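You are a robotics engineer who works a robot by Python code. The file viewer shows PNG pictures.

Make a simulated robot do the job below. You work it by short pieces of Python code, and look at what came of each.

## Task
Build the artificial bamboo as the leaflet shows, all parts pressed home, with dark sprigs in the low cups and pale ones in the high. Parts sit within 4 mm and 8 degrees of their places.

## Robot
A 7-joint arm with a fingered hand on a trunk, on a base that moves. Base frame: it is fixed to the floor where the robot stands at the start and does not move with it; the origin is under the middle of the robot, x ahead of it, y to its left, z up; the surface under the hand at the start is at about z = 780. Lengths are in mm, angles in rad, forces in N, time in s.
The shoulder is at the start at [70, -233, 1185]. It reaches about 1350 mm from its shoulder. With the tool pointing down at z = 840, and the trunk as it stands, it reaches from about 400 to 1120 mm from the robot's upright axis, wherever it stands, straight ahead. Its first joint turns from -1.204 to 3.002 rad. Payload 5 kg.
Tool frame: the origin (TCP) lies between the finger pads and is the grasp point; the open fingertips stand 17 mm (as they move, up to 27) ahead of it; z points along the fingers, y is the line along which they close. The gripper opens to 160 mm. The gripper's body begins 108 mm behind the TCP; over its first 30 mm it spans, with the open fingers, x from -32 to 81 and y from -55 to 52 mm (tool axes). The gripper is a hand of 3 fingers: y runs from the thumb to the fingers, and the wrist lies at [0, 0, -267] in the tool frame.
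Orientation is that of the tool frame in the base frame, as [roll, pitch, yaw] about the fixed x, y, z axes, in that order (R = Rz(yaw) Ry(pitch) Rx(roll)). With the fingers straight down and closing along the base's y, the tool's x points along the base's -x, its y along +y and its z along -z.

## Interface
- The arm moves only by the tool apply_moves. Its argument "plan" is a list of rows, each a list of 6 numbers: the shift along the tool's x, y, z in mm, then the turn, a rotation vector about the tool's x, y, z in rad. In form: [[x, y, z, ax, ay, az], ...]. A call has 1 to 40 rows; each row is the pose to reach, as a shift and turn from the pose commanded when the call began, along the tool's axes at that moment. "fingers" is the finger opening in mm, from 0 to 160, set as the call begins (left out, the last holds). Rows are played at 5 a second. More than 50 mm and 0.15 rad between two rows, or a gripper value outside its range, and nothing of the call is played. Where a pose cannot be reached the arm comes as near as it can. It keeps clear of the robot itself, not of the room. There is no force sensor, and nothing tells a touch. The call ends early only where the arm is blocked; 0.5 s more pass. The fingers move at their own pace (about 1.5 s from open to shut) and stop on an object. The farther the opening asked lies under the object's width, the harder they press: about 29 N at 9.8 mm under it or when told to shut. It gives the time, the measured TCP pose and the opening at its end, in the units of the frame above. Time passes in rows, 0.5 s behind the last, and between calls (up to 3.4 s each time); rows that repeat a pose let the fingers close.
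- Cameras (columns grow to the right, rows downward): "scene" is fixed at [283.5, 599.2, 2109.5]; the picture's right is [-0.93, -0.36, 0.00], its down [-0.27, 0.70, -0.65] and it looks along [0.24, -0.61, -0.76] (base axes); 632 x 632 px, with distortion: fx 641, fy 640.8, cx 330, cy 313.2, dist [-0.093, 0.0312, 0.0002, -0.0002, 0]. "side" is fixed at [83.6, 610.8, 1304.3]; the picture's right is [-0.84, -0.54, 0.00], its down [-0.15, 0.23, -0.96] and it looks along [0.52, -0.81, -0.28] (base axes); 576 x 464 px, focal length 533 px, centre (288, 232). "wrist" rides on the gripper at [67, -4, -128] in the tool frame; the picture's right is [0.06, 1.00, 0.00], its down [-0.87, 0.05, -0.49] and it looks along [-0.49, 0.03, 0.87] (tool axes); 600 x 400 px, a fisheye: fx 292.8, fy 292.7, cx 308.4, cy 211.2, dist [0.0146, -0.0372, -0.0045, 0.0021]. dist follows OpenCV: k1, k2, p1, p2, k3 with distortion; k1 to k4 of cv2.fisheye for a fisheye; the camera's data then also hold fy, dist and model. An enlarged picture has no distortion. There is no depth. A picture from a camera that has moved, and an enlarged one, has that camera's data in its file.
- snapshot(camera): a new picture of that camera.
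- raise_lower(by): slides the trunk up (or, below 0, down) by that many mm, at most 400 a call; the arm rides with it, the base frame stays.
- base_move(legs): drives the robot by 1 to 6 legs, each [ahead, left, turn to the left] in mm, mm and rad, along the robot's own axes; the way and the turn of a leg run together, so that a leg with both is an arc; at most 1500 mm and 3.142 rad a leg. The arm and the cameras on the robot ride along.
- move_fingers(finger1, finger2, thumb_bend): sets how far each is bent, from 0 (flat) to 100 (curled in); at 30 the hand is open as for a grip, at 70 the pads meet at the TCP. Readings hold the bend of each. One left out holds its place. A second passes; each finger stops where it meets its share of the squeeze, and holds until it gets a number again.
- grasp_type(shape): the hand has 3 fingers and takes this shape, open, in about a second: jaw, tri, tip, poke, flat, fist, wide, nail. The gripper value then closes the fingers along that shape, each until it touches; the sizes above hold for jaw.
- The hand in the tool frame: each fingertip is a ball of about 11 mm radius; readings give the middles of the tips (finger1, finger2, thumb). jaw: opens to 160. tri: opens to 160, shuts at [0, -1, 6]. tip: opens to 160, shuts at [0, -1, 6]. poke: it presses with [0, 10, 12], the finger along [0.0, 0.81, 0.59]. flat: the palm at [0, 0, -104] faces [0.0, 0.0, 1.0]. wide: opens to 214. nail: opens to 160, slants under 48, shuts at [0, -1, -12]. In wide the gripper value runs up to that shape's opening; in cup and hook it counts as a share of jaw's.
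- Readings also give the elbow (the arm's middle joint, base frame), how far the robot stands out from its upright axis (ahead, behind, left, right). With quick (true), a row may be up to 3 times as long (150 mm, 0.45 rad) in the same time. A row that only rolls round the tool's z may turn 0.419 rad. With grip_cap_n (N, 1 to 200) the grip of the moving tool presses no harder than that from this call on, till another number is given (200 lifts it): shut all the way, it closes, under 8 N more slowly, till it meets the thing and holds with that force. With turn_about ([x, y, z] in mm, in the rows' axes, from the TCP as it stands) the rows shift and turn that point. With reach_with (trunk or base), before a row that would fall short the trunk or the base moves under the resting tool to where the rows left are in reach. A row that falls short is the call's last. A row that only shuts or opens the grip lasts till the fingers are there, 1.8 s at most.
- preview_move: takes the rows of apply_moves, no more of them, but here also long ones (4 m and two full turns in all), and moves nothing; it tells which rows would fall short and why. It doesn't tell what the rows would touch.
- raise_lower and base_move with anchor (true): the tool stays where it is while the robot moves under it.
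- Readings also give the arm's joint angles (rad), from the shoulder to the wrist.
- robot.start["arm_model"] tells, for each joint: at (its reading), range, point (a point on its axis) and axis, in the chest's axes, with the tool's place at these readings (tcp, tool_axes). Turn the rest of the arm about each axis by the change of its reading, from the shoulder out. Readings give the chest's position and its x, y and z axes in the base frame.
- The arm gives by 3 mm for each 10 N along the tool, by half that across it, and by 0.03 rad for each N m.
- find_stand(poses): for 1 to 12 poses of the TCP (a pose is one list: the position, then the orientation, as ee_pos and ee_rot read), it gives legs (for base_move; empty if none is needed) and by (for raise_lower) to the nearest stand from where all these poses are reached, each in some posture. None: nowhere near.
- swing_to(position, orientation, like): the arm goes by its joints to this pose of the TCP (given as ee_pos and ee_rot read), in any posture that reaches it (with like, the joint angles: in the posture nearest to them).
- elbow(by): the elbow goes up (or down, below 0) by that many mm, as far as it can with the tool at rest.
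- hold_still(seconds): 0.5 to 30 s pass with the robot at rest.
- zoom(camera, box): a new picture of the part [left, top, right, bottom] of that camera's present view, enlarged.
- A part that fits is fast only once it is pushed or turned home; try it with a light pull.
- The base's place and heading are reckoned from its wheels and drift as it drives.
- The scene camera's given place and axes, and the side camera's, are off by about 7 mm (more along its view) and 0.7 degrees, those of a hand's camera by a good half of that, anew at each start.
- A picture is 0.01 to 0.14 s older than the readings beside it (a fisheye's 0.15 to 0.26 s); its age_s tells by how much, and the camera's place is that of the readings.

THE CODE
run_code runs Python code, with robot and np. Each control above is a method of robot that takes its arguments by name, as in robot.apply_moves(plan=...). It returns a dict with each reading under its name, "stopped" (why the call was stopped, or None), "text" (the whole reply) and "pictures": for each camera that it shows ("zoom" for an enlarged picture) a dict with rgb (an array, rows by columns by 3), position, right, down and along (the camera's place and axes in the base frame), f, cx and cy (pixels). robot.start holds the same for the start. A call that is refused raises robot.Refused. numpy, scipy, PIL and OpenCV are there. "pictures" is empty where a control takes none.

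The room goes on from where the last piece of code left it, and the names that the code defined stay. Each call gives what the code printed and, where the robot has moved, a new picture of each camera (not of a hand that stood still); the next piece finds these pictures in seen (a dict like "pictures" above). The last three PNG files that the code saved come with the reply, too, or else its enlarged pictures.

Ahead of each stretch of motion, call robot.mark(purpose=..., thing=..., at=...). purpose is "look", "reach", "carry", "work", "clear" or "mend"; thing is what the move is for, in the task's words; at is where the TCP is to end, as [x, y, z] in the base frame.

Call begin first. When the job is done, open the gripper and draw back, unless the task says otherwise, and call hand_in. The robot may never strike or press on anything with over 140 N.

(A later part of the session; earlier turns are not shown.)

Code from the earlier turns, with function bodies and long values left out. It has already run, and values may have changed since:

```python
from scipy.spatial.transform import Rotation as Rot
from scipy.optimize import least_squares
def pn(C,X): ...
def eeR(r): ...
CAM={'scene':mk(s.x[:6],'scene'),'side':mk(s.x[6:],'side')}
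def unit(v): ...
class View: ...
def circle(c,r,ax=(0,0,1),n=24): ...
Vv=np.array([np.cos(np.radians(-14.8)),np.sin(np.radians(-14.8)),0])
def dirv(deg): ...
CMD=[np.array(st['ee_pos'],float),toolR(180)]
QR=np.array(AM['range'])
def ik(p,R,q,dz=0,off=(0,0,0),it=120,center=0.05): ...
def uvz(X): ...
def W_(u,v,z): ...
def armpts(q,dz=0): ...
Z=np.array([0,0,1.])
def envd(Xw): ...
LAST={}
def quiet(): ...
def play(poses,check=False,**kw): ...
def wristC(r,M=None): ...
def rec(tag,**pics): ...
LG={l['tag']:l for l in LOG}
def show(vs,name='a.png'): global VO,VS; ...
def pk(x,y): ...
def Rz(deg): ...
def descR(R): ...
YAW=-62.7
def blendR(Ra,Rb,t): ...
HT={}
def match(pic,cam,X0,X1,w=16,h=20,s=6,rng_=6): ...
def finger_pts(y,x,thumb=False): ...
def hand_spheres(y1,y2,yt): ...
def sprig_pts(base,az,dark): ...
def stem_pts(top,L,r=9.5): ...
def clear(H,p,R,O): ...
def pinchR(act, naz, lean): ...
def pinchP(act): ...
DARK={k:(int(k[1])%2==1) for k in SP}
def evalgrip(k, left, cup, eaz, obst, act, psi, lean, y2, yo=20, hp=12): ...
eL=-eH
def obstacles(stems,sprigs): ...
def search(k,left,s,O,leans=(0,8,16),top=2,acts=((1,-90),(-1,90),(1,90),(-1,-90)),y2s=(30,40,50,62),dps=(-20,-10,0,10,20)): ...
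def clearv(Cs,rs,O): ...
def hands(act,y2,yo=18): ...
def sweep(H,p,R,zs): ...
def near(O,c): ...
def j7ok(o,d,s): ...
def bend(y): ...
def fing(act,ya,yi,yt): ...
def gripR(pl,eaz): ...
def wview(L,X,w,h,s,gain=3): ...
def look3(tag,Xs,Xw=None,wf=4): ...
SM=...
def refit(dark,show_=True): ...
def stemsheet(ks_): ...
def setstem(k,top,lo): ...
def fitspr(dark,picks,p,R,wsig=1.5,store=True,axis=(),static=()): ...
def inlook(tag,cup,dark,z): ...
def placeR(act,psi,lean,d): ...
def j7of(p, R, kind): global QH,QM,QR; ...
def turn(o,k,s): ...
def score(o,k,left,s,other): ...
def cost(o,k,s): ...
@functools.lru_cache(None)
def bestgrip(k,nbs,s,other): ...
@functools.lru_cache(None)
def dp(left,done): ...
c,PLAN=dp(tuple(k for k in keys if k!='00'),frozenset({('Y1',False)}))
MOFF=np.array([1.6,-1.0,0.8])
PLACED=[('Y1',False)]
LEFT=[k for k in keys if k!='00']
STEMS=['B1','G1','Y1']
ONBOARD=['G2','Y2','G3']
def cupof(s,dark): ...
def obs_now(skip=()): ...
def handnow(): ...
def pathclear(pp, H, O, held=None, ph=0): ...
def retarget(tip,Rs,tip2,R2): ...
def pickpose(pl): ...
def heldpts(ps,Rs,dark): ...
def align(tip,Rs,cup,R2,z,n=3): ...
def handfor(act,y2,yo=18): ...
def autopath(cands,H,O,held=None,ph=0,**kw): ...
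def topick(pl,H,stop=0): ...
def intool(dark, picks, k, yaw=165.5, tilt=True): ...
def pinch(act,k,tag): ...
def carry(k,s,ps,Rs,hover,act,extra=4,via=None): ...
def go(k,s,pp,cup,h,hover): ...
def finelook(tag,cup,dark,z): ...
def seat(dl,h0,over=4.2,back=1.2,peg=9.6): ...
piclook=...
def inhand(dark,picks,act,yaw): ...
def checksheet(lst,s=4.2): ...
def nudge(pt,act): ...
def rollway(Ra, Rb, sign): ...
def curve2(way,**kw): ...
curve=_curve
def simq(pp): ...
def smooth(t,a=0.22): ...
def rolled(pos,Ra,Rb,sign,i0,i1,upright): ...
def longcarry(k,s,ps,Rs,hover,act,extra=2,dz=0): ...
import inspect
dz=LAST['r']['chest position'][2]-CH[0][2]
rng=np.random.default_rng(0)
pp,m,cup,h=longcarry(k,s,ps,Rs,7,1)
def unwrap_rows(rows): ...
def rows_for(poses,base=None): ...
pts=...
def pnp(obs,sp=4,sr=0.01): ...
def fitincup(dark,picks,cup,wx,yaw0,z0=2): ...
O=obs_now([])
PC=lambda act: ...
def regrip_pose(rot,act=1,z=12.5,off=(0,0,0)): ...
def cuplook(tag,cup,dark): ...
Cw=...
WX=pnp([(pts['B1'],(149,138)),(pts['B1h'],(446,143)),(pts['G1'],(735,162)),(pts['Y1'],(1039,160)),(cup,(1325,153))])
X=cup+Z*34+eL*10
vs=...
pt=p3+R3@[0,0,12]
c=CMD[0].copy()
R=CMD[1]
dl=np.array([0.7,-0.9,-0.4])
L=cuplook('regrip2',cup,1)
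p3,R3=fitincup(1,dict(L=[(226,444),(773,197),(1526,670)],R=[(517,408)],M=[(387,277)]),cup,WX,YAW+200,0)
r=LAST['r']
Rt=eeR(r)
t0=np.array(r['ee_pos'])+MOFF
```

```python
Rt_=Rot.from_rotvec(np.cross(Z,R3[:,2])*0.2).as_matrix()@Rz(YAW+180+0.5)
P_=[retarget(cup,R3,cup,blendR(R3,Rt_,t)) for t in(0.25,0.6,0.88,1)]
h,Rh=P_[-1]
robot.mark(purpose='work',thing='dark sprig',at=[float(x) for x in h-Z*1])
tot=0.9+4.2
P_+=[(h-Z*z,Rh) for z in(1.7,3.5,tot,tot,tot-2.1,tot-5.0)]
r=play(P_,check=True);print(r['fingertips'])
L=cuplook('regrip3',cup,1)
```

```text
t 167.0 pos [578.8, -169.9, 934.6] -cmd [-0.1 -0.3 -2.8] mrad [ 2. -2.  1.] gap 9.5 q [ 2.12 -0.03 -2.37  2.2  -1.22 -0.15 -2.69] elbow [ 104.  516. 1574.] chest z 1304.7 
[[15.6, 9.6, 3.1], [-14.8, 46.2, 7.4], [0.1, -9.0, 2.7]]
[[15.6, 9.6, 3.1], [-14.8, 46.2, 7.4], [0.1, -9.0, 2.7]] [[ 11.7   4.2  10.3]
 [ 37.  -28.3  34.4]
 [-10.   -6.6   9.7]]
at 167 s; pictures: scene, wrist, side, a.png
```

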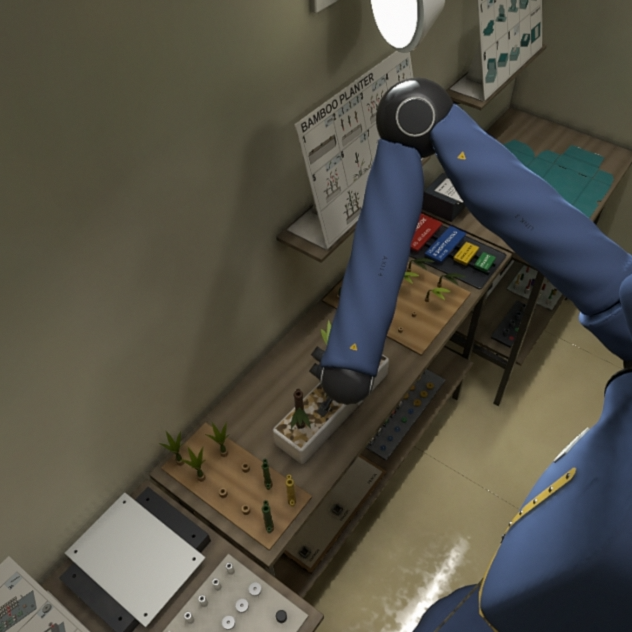

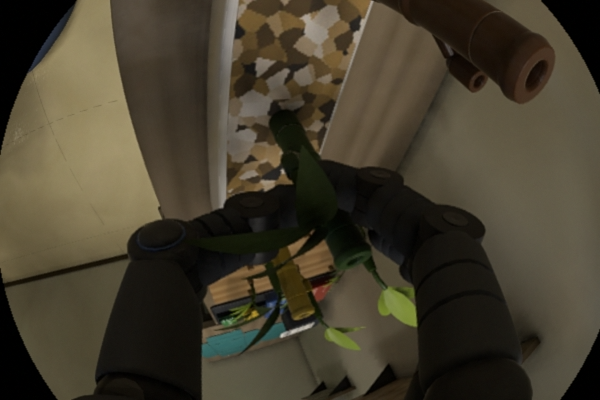

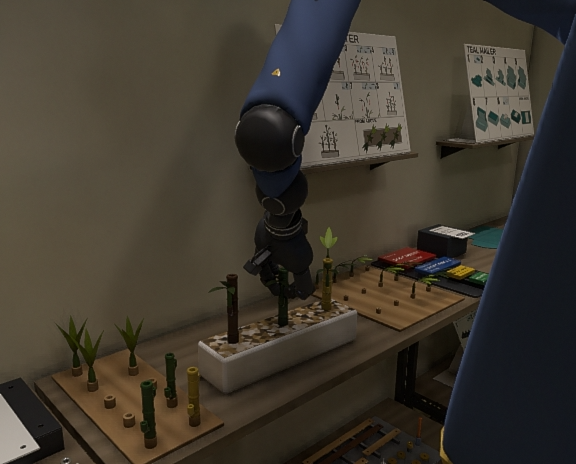

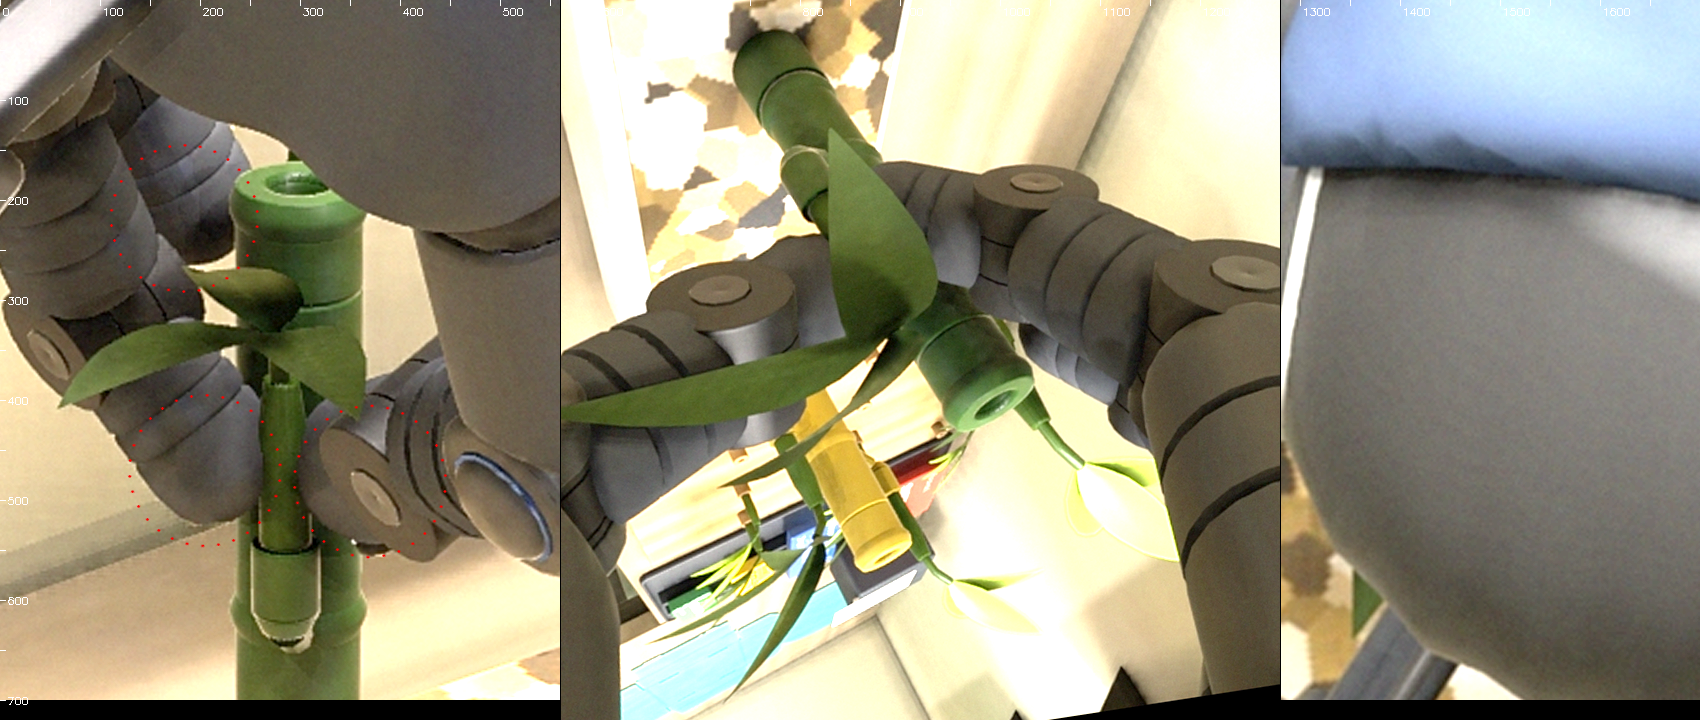

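```python
p3,R3=fitincup(1,dict(L=[(58,406),(831,128)],R=[(357,415)],M=[(183,269),(718,486)],top=[(283,385)]),cup,WX,YAW+180,0)
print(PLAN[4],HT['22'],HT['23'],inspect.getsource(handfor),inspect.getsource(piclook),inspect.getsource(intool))
g,Rg=pickpose(PLAN[4]);print(g,uvz(g),Rg)
sols=[]
for i in range(200):
    q0=rng.uniform(QR[:,0],QR[:,1]);q,e,m_,pts_=ik(g,Rg,q0,dz,it=60,center=0)
    if e<1: 
        S,r_,_,_=armpts(q,dz);sols.append(np.r_[q,m_,(envd(S)-r_)[:15].min(),pts_[3]])
sols=np.array(sols);sols=sols[np.lexsort((sols[:,11],np.sign(sols[:,2])))];print(sols[::max(1,len(sols)//14)])
```

```text
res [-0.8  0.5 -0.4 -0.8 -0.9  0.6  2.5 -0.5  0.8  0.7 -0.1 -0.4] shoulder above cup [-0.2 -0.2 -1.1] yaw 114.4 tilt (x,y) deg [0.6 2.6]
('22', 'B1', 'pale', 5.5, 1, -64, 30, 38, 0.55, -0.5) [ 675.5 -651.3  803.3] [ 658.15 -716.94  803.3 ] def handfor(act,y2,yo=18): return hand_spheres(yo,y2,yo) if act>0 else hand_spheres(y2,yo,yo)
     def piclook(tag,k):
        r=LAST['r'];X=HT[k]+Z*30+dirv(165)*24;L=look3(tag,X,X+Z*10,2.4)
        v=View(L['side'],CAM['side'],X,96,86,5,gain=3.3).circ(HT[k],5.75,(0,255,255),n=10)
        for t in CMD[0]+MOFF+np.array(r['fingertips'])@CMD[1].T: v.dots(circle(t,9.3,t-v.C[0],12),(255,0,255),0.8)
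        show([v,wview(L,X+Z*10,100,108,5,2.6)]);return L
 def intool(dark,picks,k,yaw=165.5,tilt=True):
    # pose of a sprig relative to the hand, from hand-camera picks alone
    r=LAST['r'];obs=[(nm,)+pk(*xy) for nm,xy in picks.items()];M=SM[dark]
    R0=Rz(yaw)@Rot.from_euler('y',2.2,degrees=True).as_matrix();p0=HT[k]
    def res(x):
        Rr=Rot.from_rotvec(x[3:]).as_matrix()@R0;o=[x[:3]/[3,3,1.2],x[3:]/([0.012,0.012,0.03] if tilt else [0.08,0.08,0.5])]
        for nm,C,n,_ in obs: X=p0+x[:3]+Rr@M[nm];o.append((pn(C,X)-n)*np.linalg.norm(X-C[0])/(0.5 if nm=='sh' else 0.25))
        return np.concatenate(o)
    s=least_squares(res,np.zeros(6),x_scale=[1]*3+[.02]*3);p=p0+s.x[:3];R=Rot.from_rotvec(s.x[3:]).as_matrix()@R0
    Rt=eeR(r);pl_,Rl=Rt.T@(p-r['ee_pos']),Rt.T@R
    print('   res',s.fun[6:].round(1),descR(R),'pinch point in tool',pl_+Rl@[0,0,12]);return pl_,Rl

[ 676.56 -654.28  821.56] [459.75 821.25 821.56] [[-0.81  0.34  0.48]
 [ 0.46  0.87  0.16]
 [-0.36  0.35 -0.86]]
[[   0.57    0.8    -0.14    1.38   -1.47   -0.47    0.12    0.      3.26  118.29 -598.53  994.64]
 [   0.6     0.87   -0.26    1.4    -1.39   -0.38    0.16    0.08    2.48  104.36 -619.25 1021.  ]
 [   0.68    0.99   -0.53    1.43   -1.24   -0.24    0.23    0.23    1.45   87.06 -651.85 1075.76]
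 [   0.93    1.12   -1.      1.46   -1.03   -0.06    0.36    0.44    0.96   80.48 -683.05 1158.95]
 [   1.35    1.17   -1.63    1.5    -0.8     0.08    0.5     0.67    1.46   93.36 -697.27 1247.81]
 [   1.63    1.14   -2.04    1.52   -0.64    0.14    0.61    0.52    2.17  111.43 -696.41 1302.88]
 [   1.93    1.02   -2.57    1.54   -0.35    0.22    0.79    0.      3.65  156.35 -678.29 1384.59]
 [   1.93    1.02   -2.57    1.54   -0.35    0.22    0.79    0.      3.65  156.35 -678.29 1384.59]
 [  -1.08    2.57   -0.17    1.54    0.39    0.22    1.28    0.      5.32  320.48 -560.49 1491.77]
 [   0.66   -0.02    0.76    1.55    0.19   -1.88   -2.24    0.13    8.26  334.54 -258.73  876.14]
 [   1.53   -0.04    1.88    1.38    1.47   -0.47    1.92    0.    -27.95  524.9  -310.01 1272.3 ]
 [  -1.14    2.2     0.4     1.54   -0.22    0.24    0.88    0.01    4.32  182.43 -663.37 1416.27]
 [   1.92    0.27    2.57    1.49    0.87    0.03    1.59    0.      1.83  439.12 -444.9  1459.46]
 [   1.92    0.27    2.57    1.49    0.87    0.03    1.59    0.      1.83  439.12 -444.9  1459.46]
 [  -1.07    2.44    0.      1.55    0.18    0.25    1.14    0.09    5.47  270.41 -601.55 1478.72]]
at 167 s; pictures: none, as the robot has not moved
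```

```python
if ('G1',1) not in PLACED: PLACED.append(('G1',1))
print(PLACED,LEFT,STEMS,ONBOARD)
def evalplan(k,s,act,psi,lean,y2,spin=15,stems=None,placed=None,q_pick=None,q_place=None):
    d=DARK[k];g,Rg=pickpose((k,s,0,0,act,psi,lean,y2));O=obs_now([k]);own=np.vstack(sprig_pts(HT[k],165,d)[1:]);Ho=handfor(act,y2);Hc=handfor(act,y2,10)
    a=min(clear(Ho,g+MOFF+Z*z,Rg,O) for z in(0,20,40));ow=min(clear(Ho,g+MOFF+Z*z,Rg,own) for z in(0,10,20,30,40,55))
    e=(envd(g+Ho[:,:3]@Rg.T)-Ho[:,3]).min();tb=(g[2]+Ho[:,:3]@Rg[2]-Ho[:,3]).min()-789
    q,er,m_,_=ik(g,Rg,np.array([1.63,1.14,-2.04,1.52,-0.64,0.14,0.61]) if q_pick is None else q_pick,dz,center=0.01);S,r_,_,_=armpts(q,dz);ac=(envd(S)-r_)[:15].min()
    Rc=Rz(YAW+180*d-165-spin*act);cup_=cupof(s,d);h=cup_+Rc@(g+MOFF-HT[k]);Rh=Rc@Rg
    O2=obstacles(stems or STEMS,placed or PLACED);b=min(clear(Hc,h+Z*z,Rh,O2) for z in(-3,8,20));b2=min(clear(Ho,h+Z*z,Rh,O2) for z in(0,15,30,50))
    e2=(envd(h+Ho[:,:3]@Rh.T)-Ho[:,3]).min()
    best=None
    for j7 in(-2,0,2):
        q2,er2,m2,_=ik(h-MOFF,Rh,np.array([2,0.5,-2.1,2,-1.1,0,j7]),dz,center=0.03)
        if best is None or (er2<1 and (best[1]>=1 or m2>best[2])): best=(q2,er2,m2)
    q2,er2,m2=best;S,r_,_,_=armpts(q2,dz);ac2=(envd(S)-r_)[:15].min()
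    print('act %d psi %d lean %d y2 %d | pick nb %.1f own %.1f env %.0f board %.0f arm %.0f j7 %.2f | place %.1f open %.1f env %.0f arm %.0f err %.0f marg %.2f'%(act,psi,lean,y2,a,ow,e,tb,ac,q[6],b,b2,e2,ac2,er2,m2),q2)
for psi in(-56,-64,-72):
    for lean in(26,30,34,38,42):
        evalplan('22','B1',1,psi,lean,38)
```

```text
[('Y1', False), ('B1', True), ('G1', False), ('Y1', True), ('G1', 1)] ['02', '03', '12', '13', '20', '21', '22'] ['B1', 'G1', 'Y1'] ['G2', 'Y2', 'G3']
act 1 psi -56 lean 26 y2 38 | pick nb 12.2 own 4.8 env -5 board 14 arm -25 j7 0.41 | place 2.7 open 8.4 env 73 arm 70 err 0 marg 0.40 [ 1.92  0.34 -2.12  1.67 -1.06  0.74 -0.67]
act 1 psi -56 lean 30 y2 38 | pick nb 12.9 own 4.7 env 7 board 13 arm -8 j7 0.41 | place 2.7 open 8.2 env 58 arm 55 err 0 marg 0.41 [ 1.91  0.34 -2.13  1.64 -1.06  0.82 -0.71]
act 1 psi -56 lean 34 y2 38 | pick nb 13.2 own 4.5 env 22 board 13 arm 10 j7 0.40 | place 2.7 open 8.0 env 44 arm 41 err 0 marg 0.41 [ 1.9   0.34 -2.14  1.6  -1.06  0.89 -0.74]
act 1 psi -56 lean 38 y2 38 | pick nb 13.7 own 4.3 env 29 board 13 arm 28 j7 0.39 | place 2.7 open 7.8 env 30 arm 27 err 0 marg 0.41 [ 1.88  0.33 -2.16  1.56 -1.06  0.97 -0.78]
act 1 psi -56 lean 42 y2 38 | pick nb 14.0 own 3.9 env 30 board 13 arm 47 j7 0.38 | place 2.7 open 7.6 env 17 arm 14 err 0 marg 0.39 [ 1.87  0.32 -2.18  1.52 -1.05  1.04 -0.81]
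act 1 psi -64 lean 26 y2 38 | pick nb 12.7 own 7.3 env -2 board 14 arm -17 j7 0.56 | place 2.8 open 8.5 env 79 arm 76 err 0 marg 0.42 [ 1.9   0.39 -2.07  1.7  -1.05  0.7  -0.53]
act 1 psi -64 lean 30 y2 38 | pick nb 12.6 own 7.1 env 13 board 13 arm 2 j7 0.55 | place 2.8 open 8.3 env 65 arm 62 err 0 marg 0.42 [ 1.88  0.4  -2.07  1.67 -1.04  0.76 -0.56]
act 1 psi -64 lean 34 y2 38 | pick nb 12.6 own 6.9 env 23 board 13 arm 21 j7 0.53 | place 2.8 open 8.1 env 52 arm 49 err 0 marg 0.43 [ 1.86  0.41 -2.08  1.63 -1.03  0.83 -0.59]
act 1 psi -64 lean 38 y2 38 | pick nb 12.9 own 6.8 env 24 board 13 arm 40 j7 0.52 | place 2.8 open 7.9 env 40 arm 37 err 0 marg 0.44 [ 1.85  0.41 -2.08  1.6  -1.03  0.9  -0.62]
act 1 psi -64 lean 42 y2 38 | pick nb 12.8 own 6.6 env 26 board 13 arm 59 j7 0.51 | place 2.8 open 7.8 env 28 arm 25 err 0 marg 0.45 [ 1.83  0.41 -2.09  1.57 -1.02  0.97 -0.65]
act 1 psi -72 lean 26 y2 38 | pick nb 14.4 own 8.8 env 2 board 14 arm -9 j7 0.70 | place 2.9 open 6.3 env 87 arm 84 err 0 marg 0.43 [ 1.87  0.45 -2.03  1.73 -1.03  0.65 -0.39]
act 1 psi -72 lean 30 y2 38 | pick nb 14.0 own 8.8 env 18 board 13 arm 10 j7 0.69 | place 2.9 open 7.1 env 75 arm 72 err 0 marg 0.44 [ 1.85  0.46 -2.02  1.71 -1.02  0.7  -0.42]
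act 1 psi -72 lean 34 y2 38 | pick nb 13.2 own 8.8 env 19 board 13 arm 30 j7 0.67 | place 2.9 open 8.1 env 63 arm 60 err 0 marg 0.45 [ 1.83  0.47 -2.01  1.68 -1.01  0.76 -0.44]
act 1 psi -72 lean 38 y2 38 | pick nb 12.6 own 8.8 env 21 board 13 arm 50 j7 0.65 | place 2.9 open 8.1 env 52 arm 49 err 0 marg 0.46 [ 1.81  0.48 -2.01  1.65 -1.    0.82 -0.47]
act 1 psi -72 lean 42 y2 38 | pick nb 8.7 own 8.5 env 22 board 13 arm 68 j7 0.63 | place 2.9 open 7.9 env 42 arm 36 err 0 marg 0.48 [ 1.79  0.49 -2.01  1.62 -0.99  0.88 -0.49]
at 167 s; pictures: none, as the robot has not moved
```

```python
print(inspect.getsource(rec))
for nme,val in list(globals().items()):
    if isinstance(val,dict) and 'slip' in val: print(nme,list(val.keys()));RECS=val
g23,R23=pickpose(('23','G1',0,0,1,-70,42,46));print(g23,np.array([656.86,-724.26,822.])-g23)
```

```text
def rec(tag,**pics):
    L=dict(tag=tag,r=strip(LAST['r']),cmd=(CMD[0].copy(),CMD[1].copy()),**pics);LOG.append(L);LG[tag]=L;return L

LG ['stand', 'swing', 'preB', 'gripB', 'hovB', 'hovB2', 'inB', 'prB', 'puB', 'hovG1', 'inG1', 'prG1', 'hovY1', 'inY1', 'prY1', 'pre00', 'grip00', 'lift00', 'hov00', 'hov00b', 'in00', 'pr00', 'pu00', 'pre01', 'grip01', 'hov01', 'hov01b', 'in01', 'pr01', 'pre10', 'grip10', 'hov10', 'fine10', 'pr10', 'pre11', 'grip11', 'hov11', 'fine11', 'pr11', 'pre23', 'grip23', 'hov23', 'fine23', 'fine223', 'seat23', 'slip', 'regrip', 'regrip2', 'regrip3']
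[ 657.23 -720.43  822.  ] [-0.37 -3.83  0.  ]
at 167 s; pictures: none, as the robot has not moved
```

```python
vs=[]
for tag in('pre23','grip23'):
    L_=LG[tag];r=L_['r'];T=np.array(r['ee_pos'])+np.array(r['fingertips'])@eeR(r).T+MOFF;X=HT['23']+Z*16
    print(tag,r['ee_pos'],(T-HT['23']).round(1))
    for cam in('side','scene'):
        v=View(L_[cam],CAM[cam],X,52,56,8,gain=3.5).circ(HT['23'],5.75,(0,255,255),n=10)
        for t in T[[0,2]]: v.circ(t,10,(255,0,0),ax=unit(t-CAM[cam][0]),n=24)
        vs.append(v)
show(vs)
```

```text
pre23 [656.3, -720.1, 821.6] [[  0.4  20.6  15.8]
 [ 30.3  26.8  41.7]
 [ -4.1 -20.7   6.5]]
grip23 [656.4, -722.8, 820.1] [[ -5.    9.2  11.8]
 [ 30.5  24.1  40.1]
 [  0.1 -14.4   9. ]]
at 167 s; pictures: a.png
```

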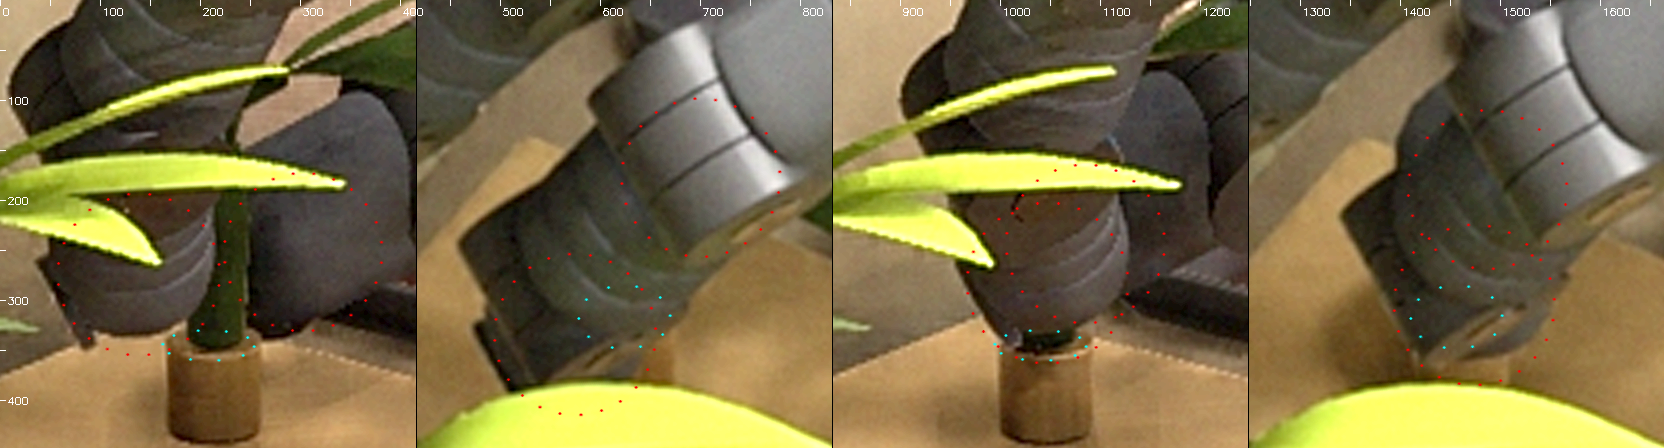

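```python
HT['22']=HT['22']+[0.8,-3.0,0];HT['21']=HT['21']+[0.6,-2.4,0];HT['20']=HT['20']+[0.5,-1.8,0]
def pinchP(act): return np.array([7.5*act,-0.4,4.0])
def pickpose(pl):
    k,act,psi,lean=pl[0],pl[4],pl[5],pl[6];R=pinchR(act,165+psi,-lean*np.sign(psi))
    return HT[k]+Z*12+dirv(165)*0.7-R@pinchP(act)-MOFF,R
for y2 in(30,38,46,54): evalplan('22','B1',1,-66,35,y2)
pl=('22','B1','pale',0,1,-66,35,46)
def longpick(pl,H,var):
    g,Rg=pickpose(pl);c=CMD[0].copy();R=CMD[1];cu=uvz(c);gu=uvz(g);zc=max(1070,c[2]+95);out,i0=var
    way=[c+Z*22+eL*out*0.2,c+Z*70+eL*out,W_(150,610,zc),W_(270,612,zc),W_(max(gu[0]-70,335),640,1010),W_(gu[0]-10,gu[1]-90,935),g+Z*45,g]
    pos=[p for p,_ in curve([(w,R) for w in way],rad=[12,35,60,60,60,50,18],v0=3,vend=3,vmax=27,acc=9)]
    pp=rolled(pos,R,Rg,1,i0,len(pos)-6,0.75);m=pathclear(pp,H,obs_now([pl[0]]));simq(pp)
    print('max turn',max(np.linalg.norm(Rot.from_matrix(a[1].T@b[1]).as_rotvec()) for a,b in zip(pp,pp[1:])).round(2));return pp
H=hand_spheres(18,46,18)
for var in((0,5),(15,5),(30,5),(15,6)): print(var);pp=longpick(pl,H,var)
```

```text
act 1 psi -66 lean 35 y2 30 | pick nb 12.9 own 8.5 env 21 board 12 arm 26 j7 0.56 | place 0.8 open 2.7 env 53 arm 49 err 0 marg 0.44 [ 1.85  0.43 -2.06  1.64 -1.03  0.83 -0.56]
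act 1 psi -66 lean 35 y2 38 | pick nb 12.9 own 8.5 env 20 board 12 arm 26 j7 0.56 | place 2.1 open 7.3 env 53 arm 49 err 0 marg 0.44 [ 1.85  0.43 -2.06  1.64 -1.03  0.83 -0.56]
act 1 psi -66 lean 35 y2 46 | pick nb 12.9 own 8.5 env 19 board 12 arm 26 j7 0.56 | place 2.1 open 7.3 env 53 arm 49 err 0 marg 0.44 [ 1.85  0.43 -2.06  1.64 -1.03  0.83 -0.56]
act 1 psi -66 lean 35 y2 54 | pick nb 12.9 own 8.5 env 18 board 12 arm 26 j7 0.56 | place 2.1 open 7.3 env 53 arm 49 err 0 marg 0.44 [ 1.85  0.43 -2.06  1.64 -1.03  0.83 -0.56]
(0, 5)
rows 32 hand 3.9 at 1 env 14 at 28
sim end q [ 1.81  1.12 -2.36  1.56 -0.38  0.15  0.72] min margin 0.08 arm clearance 9
max turn 0.32
(15, 5)
rows 33 hand 2.5 at 1 env 14 at 29
sim end q [ 1.81  1.12 -2.36  1.56 -0.38  0.15  0.72] min margin 0.09 arm clearance 9
max turn 0.31
(30, 5)
rows 34 hand 1.1 at 2 env 14 at 30
sim end q [ 1.8   1.12 -2.36  1.56 -0.38  0.15  0.72] min margin 0.1 arm clearance 10
max turn 0.29
(15, 6)
rows 33 hand 2.5 at 1 env 14 at 29
sim end q [ 1.8   1.13 -2.36  1.56 -0.38  0.15  0.72] min margin 0.08 arm clearance 9
max turn 0.32
at 167 s; pictures: none, as the robot has not moved
```

```python
def longpick(pl,H,out=0,i0=5,back=15,up=40):
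    g,Rg=pickpose(pl);c=CMD[0].copy();R=CMD[1];cu=uvz(c);gu=uvz(g);zc=max(1070,c[2]+95)
    way=[c+Z*22+eL*out*0.2,c+Z*70+eL*out,W_(150,610,zc),W_(270,612,zc),W_(max(gu[0]-70,335),640,1010),W_(gu[0]-10,gu[1]-100,925),g+Z*up-Vv*back,g]
    pos=[p for p,_ in curve([(w,R) for w in way],rad=[12,35,60,60,60,50,18],v0=3,vend=3,vmax=27,acc=9)]
    pp=rolled(pos,R,Rg,1,i0,len(pos)-6,0.75);m=pathclear(pp,H,obs_now([pl[0]]));simq(pp)
    own=np.vstack(sprig_pts(HT[pl[0]],165,DARK[pl[0]]));print('own',[round(clear(H,p+MOFF,R_,own),1) for p,R_ in pp[-6:]],'max turn',max(np.linalg.norm(Rot.from_matrix(a[1].T@b[1]).as_rotvec()) for a,b in zip(pp,pp[1:])).round(2));return pp
for back,up in((0,40),(15,40),(25,40),(25,30)): print(back,up);pp=longpick(pl,H,0,5,back,up)
```

```text
0 40
rows 32 hand 3.9 at 1 env 15 at 28
sim end q [ 1.81  1.12 -2.37  1.56 -0.37  0.15  0.72] min margin 0.08 arm clearance 10
own [7.4, 9.4, 8.0, 5.6, 5.5, 5.5] max turn 0.32
15 40
rows 32 hand 3.9 at 1 env 19 at 31
sim end q [ 1.82  1.12 -2.38  1.56 -0.37  0.15  0.72] min margin 0.08 arm clearance 21
own [4.9, 2.2, 1.7, 5.1, 5.2, 5.5] max turn 0.32
25 40
rows 32 hand 3.9 at 1 env 19 at 31
sim end q [ 1.82  1.12 -2.38  1.56 -0.37  0.15  0.73] min margin 0.08 arm clearance 26
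own [3.1, -2.4, -0.6, 5.7, 5.1, 5.5] max turn 0.32
25 30
rows 32 hand 3.9 at 1 env 19 at 31
sim end q [ 1.82  1.12 -2.38  1.56 -0.37  0.15  0.73] min margin 0.09 arm clearance 27
own [1.5, -6.2, 0.4, 6.2, 5.1, 5.5] max turn 0.32
at 167 s; pictures: none, as the robot has not moved
```

```python
pp=longpick(pl,H,0,5,9,42);k='22';s='B1'
pv=robot.preview_move(plan=rows_for(pp));print(pv['text']);assert 'every row is in reach' in pv['text']
robot.mark(purpose='clear',thing='dark sprig',at=[float(x) for x in CMD[0]+Z*70])
r=fing(1,18,None,17)
robot.mark(purpose='reach',thing='pale sprig',at=[float(x) for x in pp[-1][0]])
r=play(pp,quick=True);print(r['fingertips'])
def piclook(tag,k):
    r=LAST['r'];X=HT[k]+Z*30+dirv(165)*24;L=look3(tag,X,X+Z*10,2.4)
    v=View(L['side'],CAM['side'],X,96,86,6,gain=3.3).circ(HT[k],5.75,(0,255,255),n=10);v2=View(L['scene'],CAM['scene'],X,86,86,6,gain=3.3).circ(HT[k],5.75,(0,255,255),n=10)
    for t in np.array(r['ee_pos'])+MOFF+np.array(r['fingertips'])@eeR(r).T:
        for v_ in(v,v2): v_.dots(circle(t,10,t-v_.C[0],14),(255,0,255),0.8)
    show([v,wview(L,X+Z*10,100,108,5.5,2.6),v2]);return L
L=piclook('pre'+k,k)
```

```text
rows 32 hand 3.9 at 1 env 19 at 31
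sim end q [ 1.81  1.12 -2.37  1.56 -0.37  0.15  0.72] min margin 0.08 arm clearance 16
own [6.4, 6.2, 3.9, 5.1, 5.3, 5.5] max turn 0.32
every row is in reach
fingertips at the last pose, as now bent (base frame): [[672.0, -641.0, 815.0], [709.0, -624.0, 840.0], [676.0, -665.0, 815.0]]
tips [[14.8, 19.2, 6.5], [-14.8, 46.2, 7.4], [0.2, -18.1, 5.0]] [66.0, 52.0, 67.0] 24.7 None
t 175.6 pos [677.9, -658.4, 820.0] -cmd [ 0.3 -1.3 -1.1] mrad [ 0. -2.  3.] gap 24.7 q [ 1.66  1.18 -2.11  1.57 -0.5   0.11  0.64] elbow [ 651.  267. 1309.] chest z 1308.7 
[[14.8, 19.2, 6.5], [-14.8, 46.2, 7.4], [0.2, -18.1, 5.0]]
at 176 s; pictures: scene, wrist, side, a.png
```

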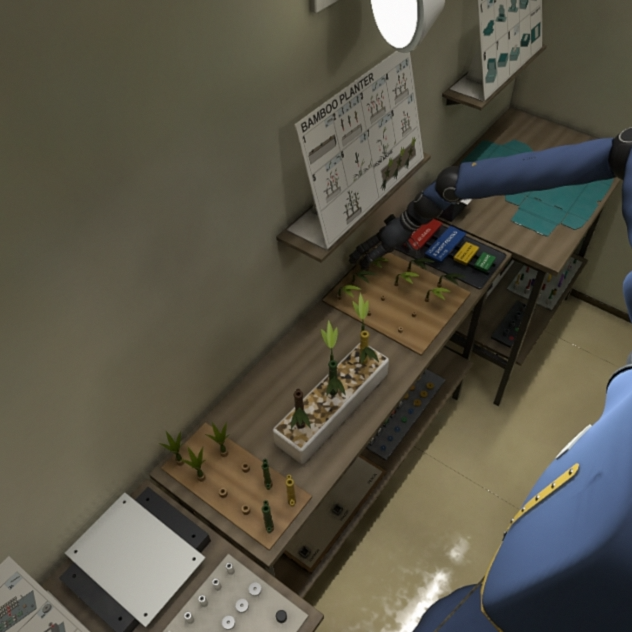

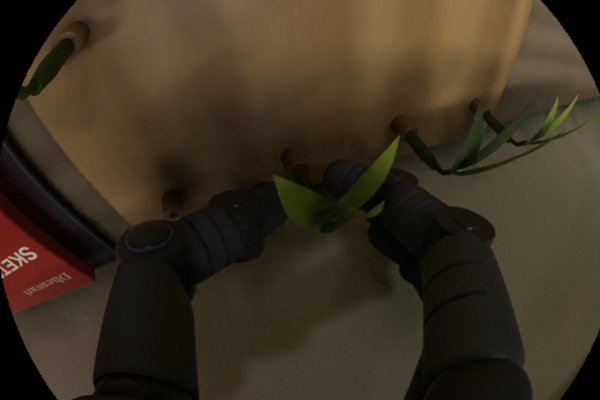

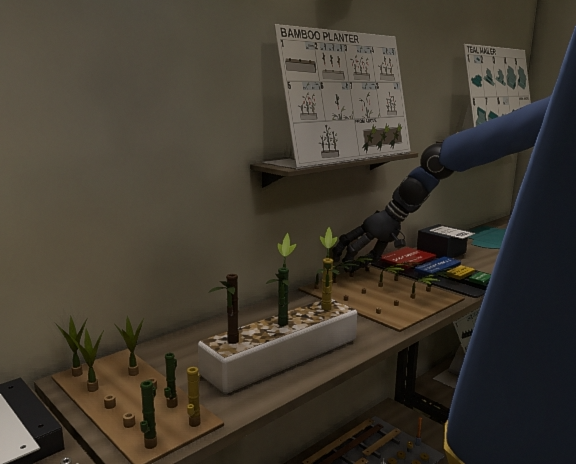

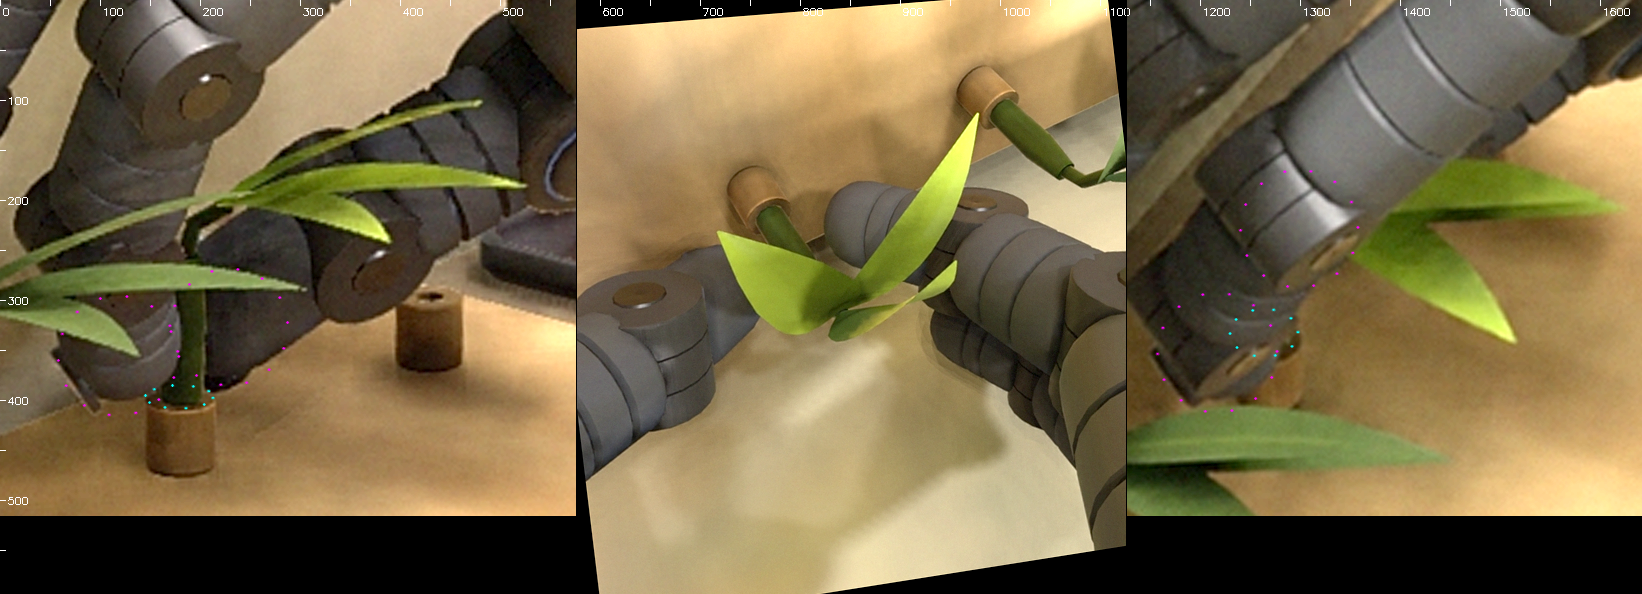

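```python
def intool2(dark,picks,k,act,yaw=165.5,sig=(1.5,2.0,1.5)):
    r=LAST['r'];obs=[(nm,)+pk(*xy) for nm,l in picks.items() for xy in l];M=SM[dark];Rt=eeR(r);t0=np.array(r['ee_pos'])
    R0=Rz(yaw)@Rot.from_euler('y',2.2,degrees=True).as_matrix();p0=HT[k];isw=lambda C: np.linalg.norm(C[0]-p0)<400
    def res(x):
        Rr=Rot.from_rotvec(x[3:6]).as_matrix()@R0;o=[x[:3]/[3,3,1.5],x[3:6]/[0.03,0.03,0.1],(x[6:9]-MOFF)/np.array(sig),x[9:12]/0.004]
        adj=lambda C:(C[0]+x[6:9],Rot.from_rotvec(x[9:12]).as_matrix()@C[1]) if isw(C) else C
        for nm,C,n,_ in obs: X=p0+x[:3]+Rr@M[nm];o.append((pn(adj(C),X)-n)*np.linalg.norm(X-C[0])/(0.5 if nm in('sh','top') else 0.25 if isw(C) else 0.35))
        return np.concatenate(o)
    s_=least_squares(res,np.r_[np.zeros(6),MOFF,0,0,0],x_scale=([1]*3+[.02]*3)*2,loss='soft_l1',f_scale=2);x=s_.x;p=p0+x[:3];R=Rot.from_rotvec(x[3:6]).as_matrix()@R0
    Cw=wristC(r)[0];Q=Rot.from_rotvec(x[9:12]).as_matrix();tt=Cw+x[6:9]+Q@(t0-Cw);pt=(Q@Rt).T@(p+R@[0,0,12]-tt)
    print('   res',s_.fun[12:].round(1),'sprig-HT',x[:3].round(1),descR(R),'hand offset',(tt-t0).round(1),'\n   in tool',pt.round(1),'world offset from pinch centre',(Rt@(pt-pinchP(act))).round(1))
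    return pt,p,R,tt-t0
pt,p_,R_,ho=intool2(0,dict(L=[(390,242),(1516,343),(978,113)],R=[(527,186),(1621,207),(718,232)],M=[(481,103),(956,260)],sh=[(182,403),(769,213)]),k,1)
checksheet([('G1',1)])
```

```text
res [-0.9  0.4 -1.  -0.6 -0.4 -0.7 -1.2 -0.1  2.2  0.3  0.7  0.4  2.3 -0.1 -0.2  0.4 -0.  -0.1  0.1 -0.1] sprig-HT [-1.3  1.5 -0.5] yaw 165.7 tilt (x,y) deg [-0.6  0.7] hand offset [3.  0.8 0.5] 
   in tool [9.4 0.1 2. ] world offset from pinch centre [-2.4  1.   1. ]
at 176 s; pictures: a.png
```

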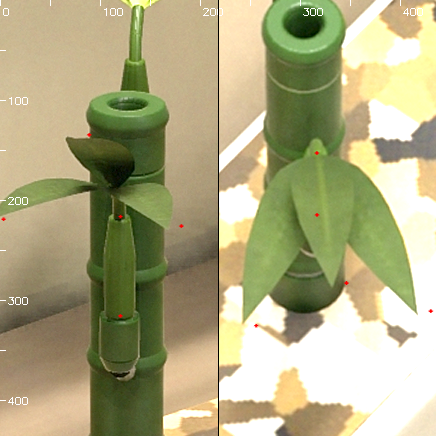

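```python
def pinch(act,k,tag,yi=None):
    kw={'finger1' if act>0 else 'finger2':74.0,'thumb_bend':71.4}
    if yi is not None: kw['finger2' if act>0 else 'finger1']=bend(yi)
    r=robot.move_fingers(**kw);LAST['r']=r;print(r['fingertips'],r['bend'])
    X=HT[k]+Z*38+dirv(165+16*act)*30;L=look3(tag,X,X,2.4)
    show([View(L['side'],CAM['side'],X,96,86,5.5,gain=3.3),View(L['scene'],CAM['scene'],X,90,86,5.5,gain=3.3),wview(L,X,100,100,5.5,2.6)]);return L
L=pinch(1,k,'grip'+k)
```

```text
[[15.4, 10.2, 2.3], [-14.8, 46.2, 7.4], [-0.1, -9.5, 4.9]] [71.0, 52.0, 70.0]
at 177 s; pictures: scene, wrist, side, a.png
```

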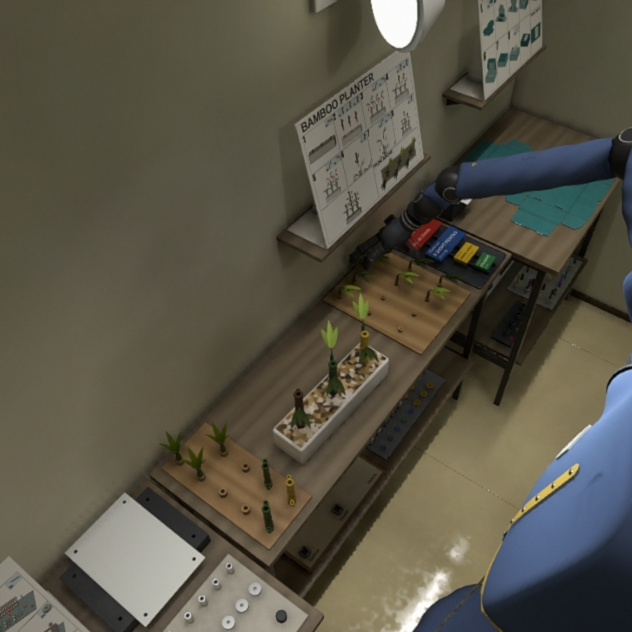

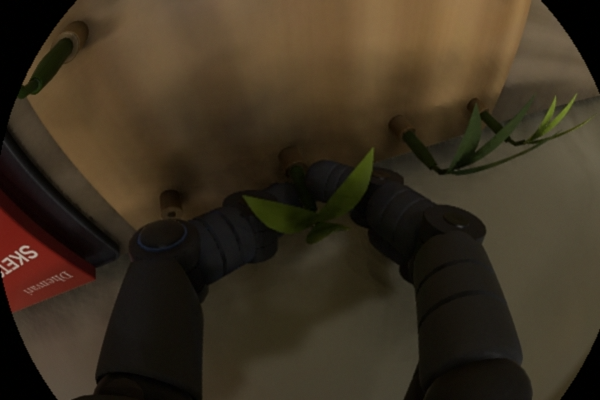

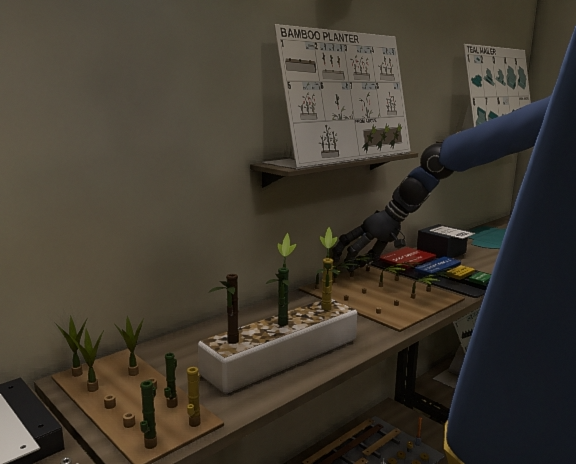

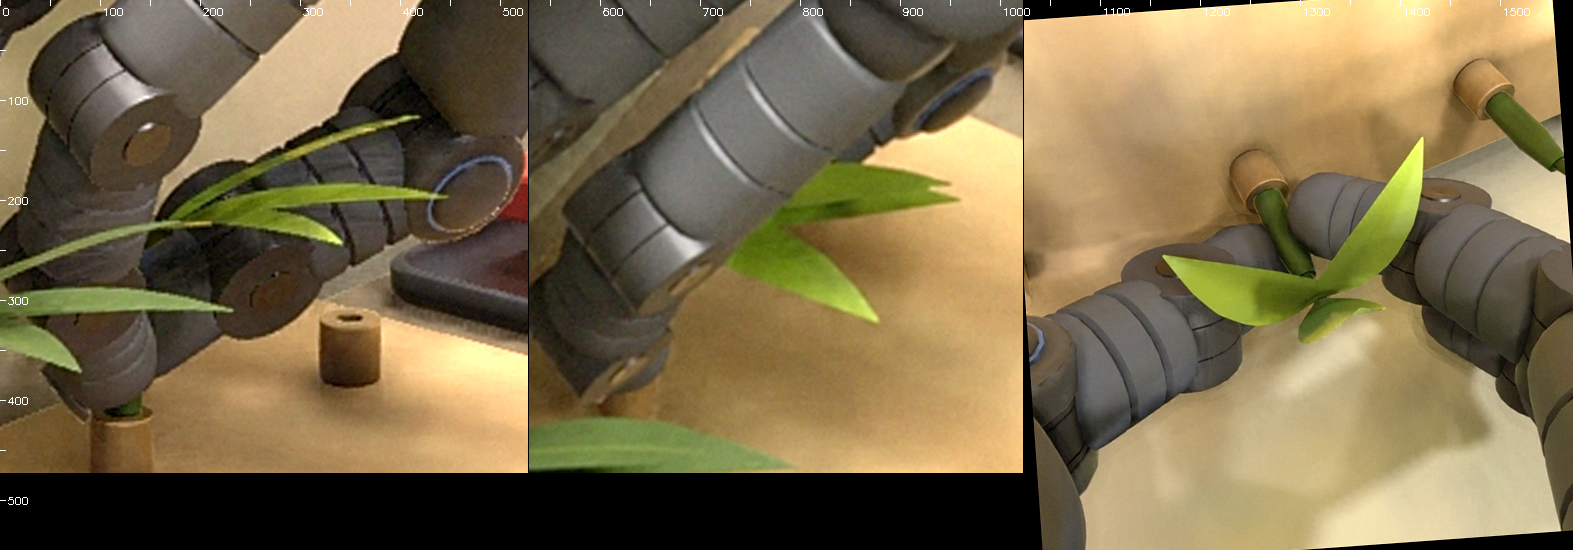

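```python
def inhand2(dark,picks,k,act):
    pt,p,R,ho=intool2(dark,picks,k,act,yaw=165.5+12*act);Rl=eeR(LAST['r']).T@R;Rs=CMD[1]@Rl
    return CMD[0]+MOFF+CMD[1]@pt-Rs@[0,0,12],Rs
ps,Rs=inhand2(0,dict(L=[(343,244),(879,322),(1422,137)],R=[(447,197),(960,199),(1162,256)],M=[(419,117),(950,185),(1386,307)],sh=[(124,416)]),k,1)
pp,m,cup,h=carry(k,s,ps,Rs,7,1,extra=2);simq(pp)
print([uvz(p).round().tolist() for p,_ in pp])
```

```text
res [-1.2  0.9 -1.   0.5  1.1 -1.   0.6 -0.2  0.3 -0.1  1.3  1.1  1.9 -0.5 -0.6 -0.1 -8.6 -0.   0.6 -0.5] sprig-HT [-2.2 -0.  -0.4] yaw 171.4 tilt (x,y) deg [ 0.5 -1.6] hand offset [2.7 0.7 1.1] 
   in tool [ 9.1 -2.4  1.6] world offset from pinch centre [-3.2 -1.3  0.6]
pinch in tool [ 9.07 -2.37  1.55]
seated: hand 0.4 env 52 axis [-0.43  0.39 -0.81]
rows 30 hand 2.8 at 29 env 19 at 0 held 14.3 at 27
sim end q [ 1.88  0.39 -2.08  1.63 -1.05  0.87 -0.69] min margin 0.37 arm clearance 17
[[462.0, 823.0, 830.0], [462.0, 821.0, 843.0], [462.0, 804.0, 855.0], [462.0, 782.0, 871.0], [460.0, 764.0, 883.0], [456.0, 752.0, 890.0], [449.0, 738.0, 898.0], [432.0, 717.0, 908.0], [408.0, 688.0, 922.0], [383.0, 658.0, 936.0], [357.0, 628.0, 951.0], [332.0, 597.0, 965.0], [306.0, 567.0, 980.0], [281.0, 537.0, 994.0], [257.0, 517.0, 1005.0], [228.0, 509.0, 1011.0], [193.0, 514.0, 1014.0], [152.0, 524.0, 1017.0], [111.0, 534.0, 1019.0], [70.0, 544.0, 1021.0], [35.0, 553.0, 1023.0], [7.0, 560.0, 1024.0], [-13.0, 567.0, 1025.0], [-26.0, 575.0, 1025.0], [-38.0, 585.0, 1024.0], [-55.0, 605.0, 1022.0], [-67.0, 625.0, 1020.0], [-75.0, 636.0, 1011.0], [-76.0, 639.0, 998.0], [-76.0, 639.0, 991.0]]
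at 177 s; pictures: none, as the robot has not moved
```

```python
L=go(k,s,pp,cup,h,7)
```

```text
t 183.8 pos [635.6, -89.0, 992.2] -cmd [-1.3  0.4  0.8] mrad [-1. -5.  0.] gap 9.3 q [ 1.89  0.4  -2.08  1.65 -1.04  0.86 -0.67] elbow [ 337.  534. 1455.] chest z 1308.2 
[[15.6, 7.4, 2.0], [-14.8, 46.2, 7.4], [0.9, -11.9, 3.0]]
at 184 s; pictures: scene, wrist, side, a.png
```

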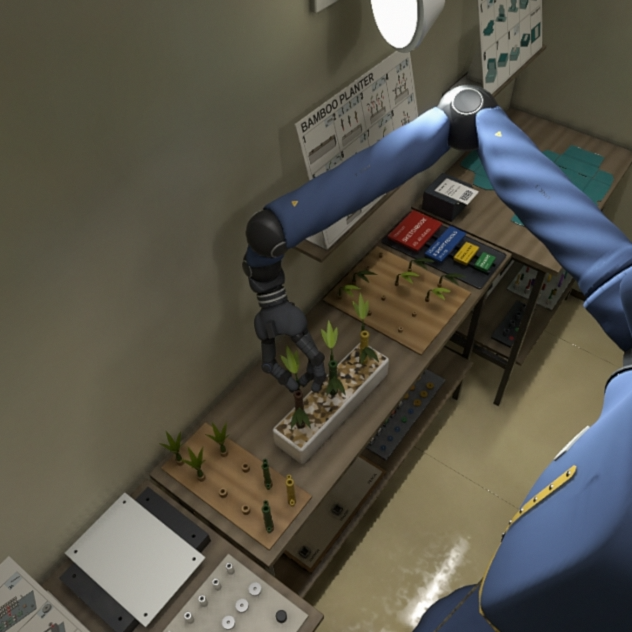

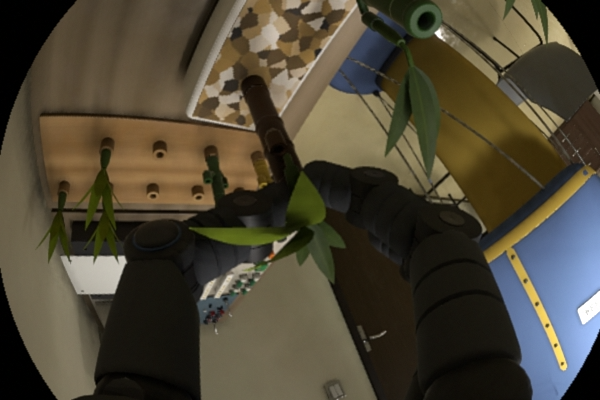

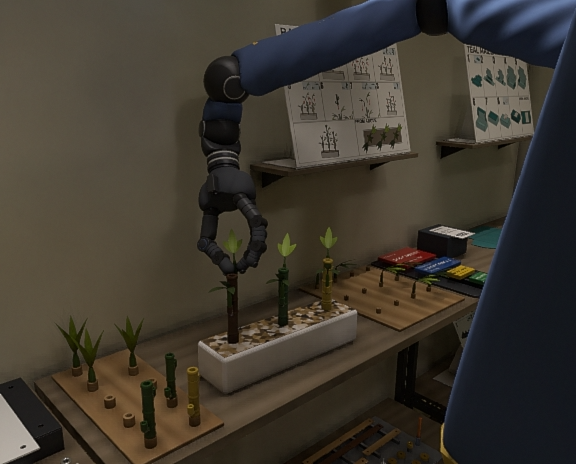

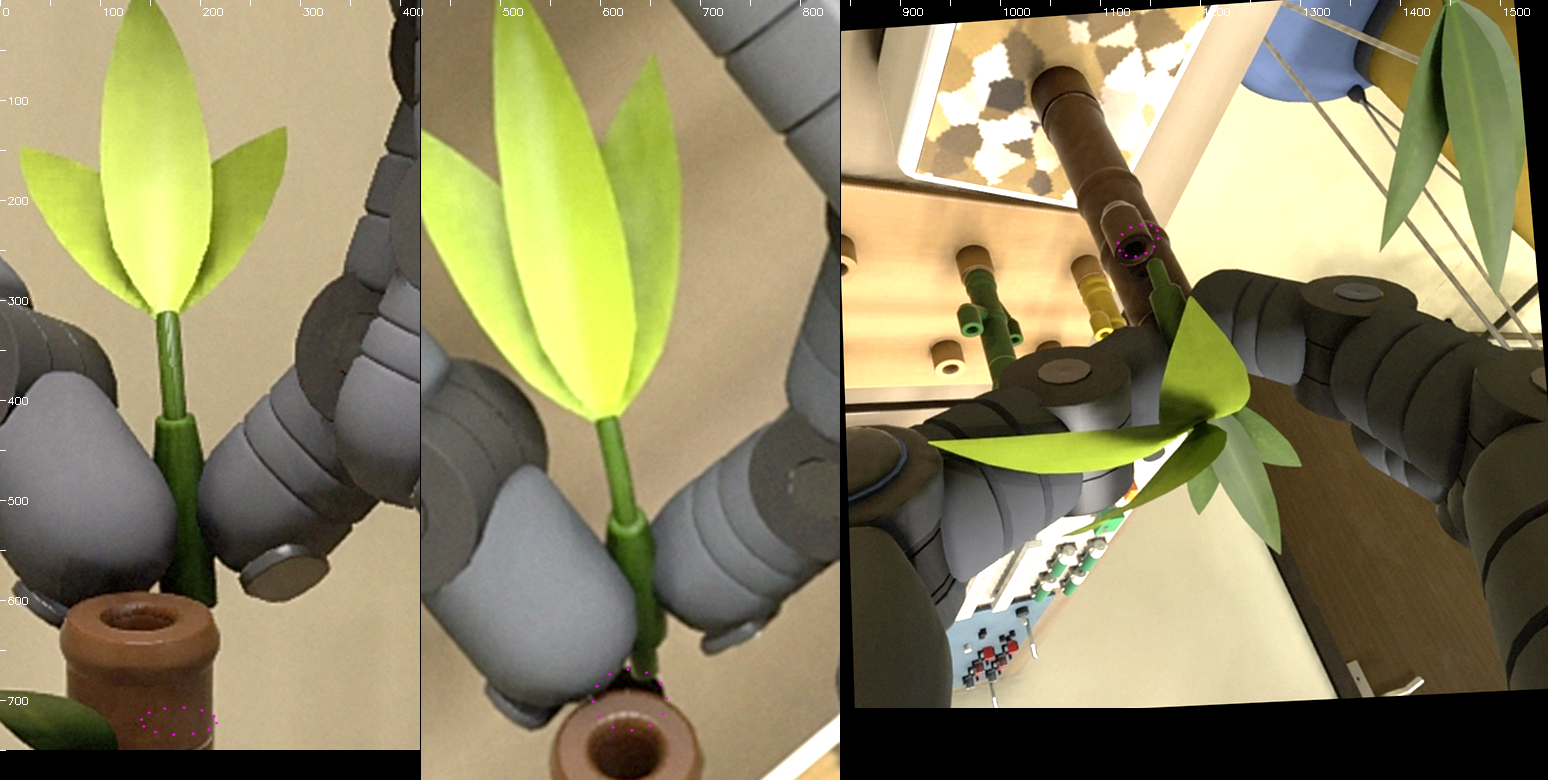

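```python
p2,R2=fitspr(0,dict(L=[(286,128),(655,55),(1191,296)],R=[(21,148),(928,443)],M=[(1067,535)],top=[(175,421),(627,520)],tip=[(646,676),(1156,263)]),cup+Z*7-SM[0]['tip'],Rz(YAW+8),wsig=2,static=[(cup,(1133,246))])
tip=p2+R2@SM[0]['tip'];print(tip-cup)
r=LAST['r'];print('in tool',eeR(r).T@(p2+R2@[0,0,12]-np.array(r['ee_pos'])-MOFF))
h2,R2h=retarget(tip,R2,cup-Z*9.8,Rz(YAW));O=obs_now([]);print('seated clearance',clear(handnow(),h2+MOFF,R2h,O),clear(handnow(),h2+MOFF+Z*8,R2h,O),(envd(h2+handnow()[:,:3]@R2h.T)-handnow()[:,3]).min());simq([(h2,R2h)]*3)
```

```text
res {'M5': [-2.7, 0.2], 'top7': [0.2, 1.7], 'tip8': [0.5, -2.5], 'static10': [1.6, -0.2]} wrist shift [ 0.1 -1.6 -0.6]
   tip [637.88 -98.28 964.88] +- [0.25 0.28 0.22] yaw -50.3 tilt (x,y) deg [3.7 2.6]
[-2.3  -0.87  7.32]
in tool [ 9.57 -2.8   1.75]
seated clearance 1.7432713902719108 5.814414844087839 82.05662715566109
sim end q [ 1.8   0.53 -1.98  1.74 -0.94  0.69 -0.46] min margin 0.52 arm clearance 67
at 184 s; pictures: none, as the robot has not moved
```

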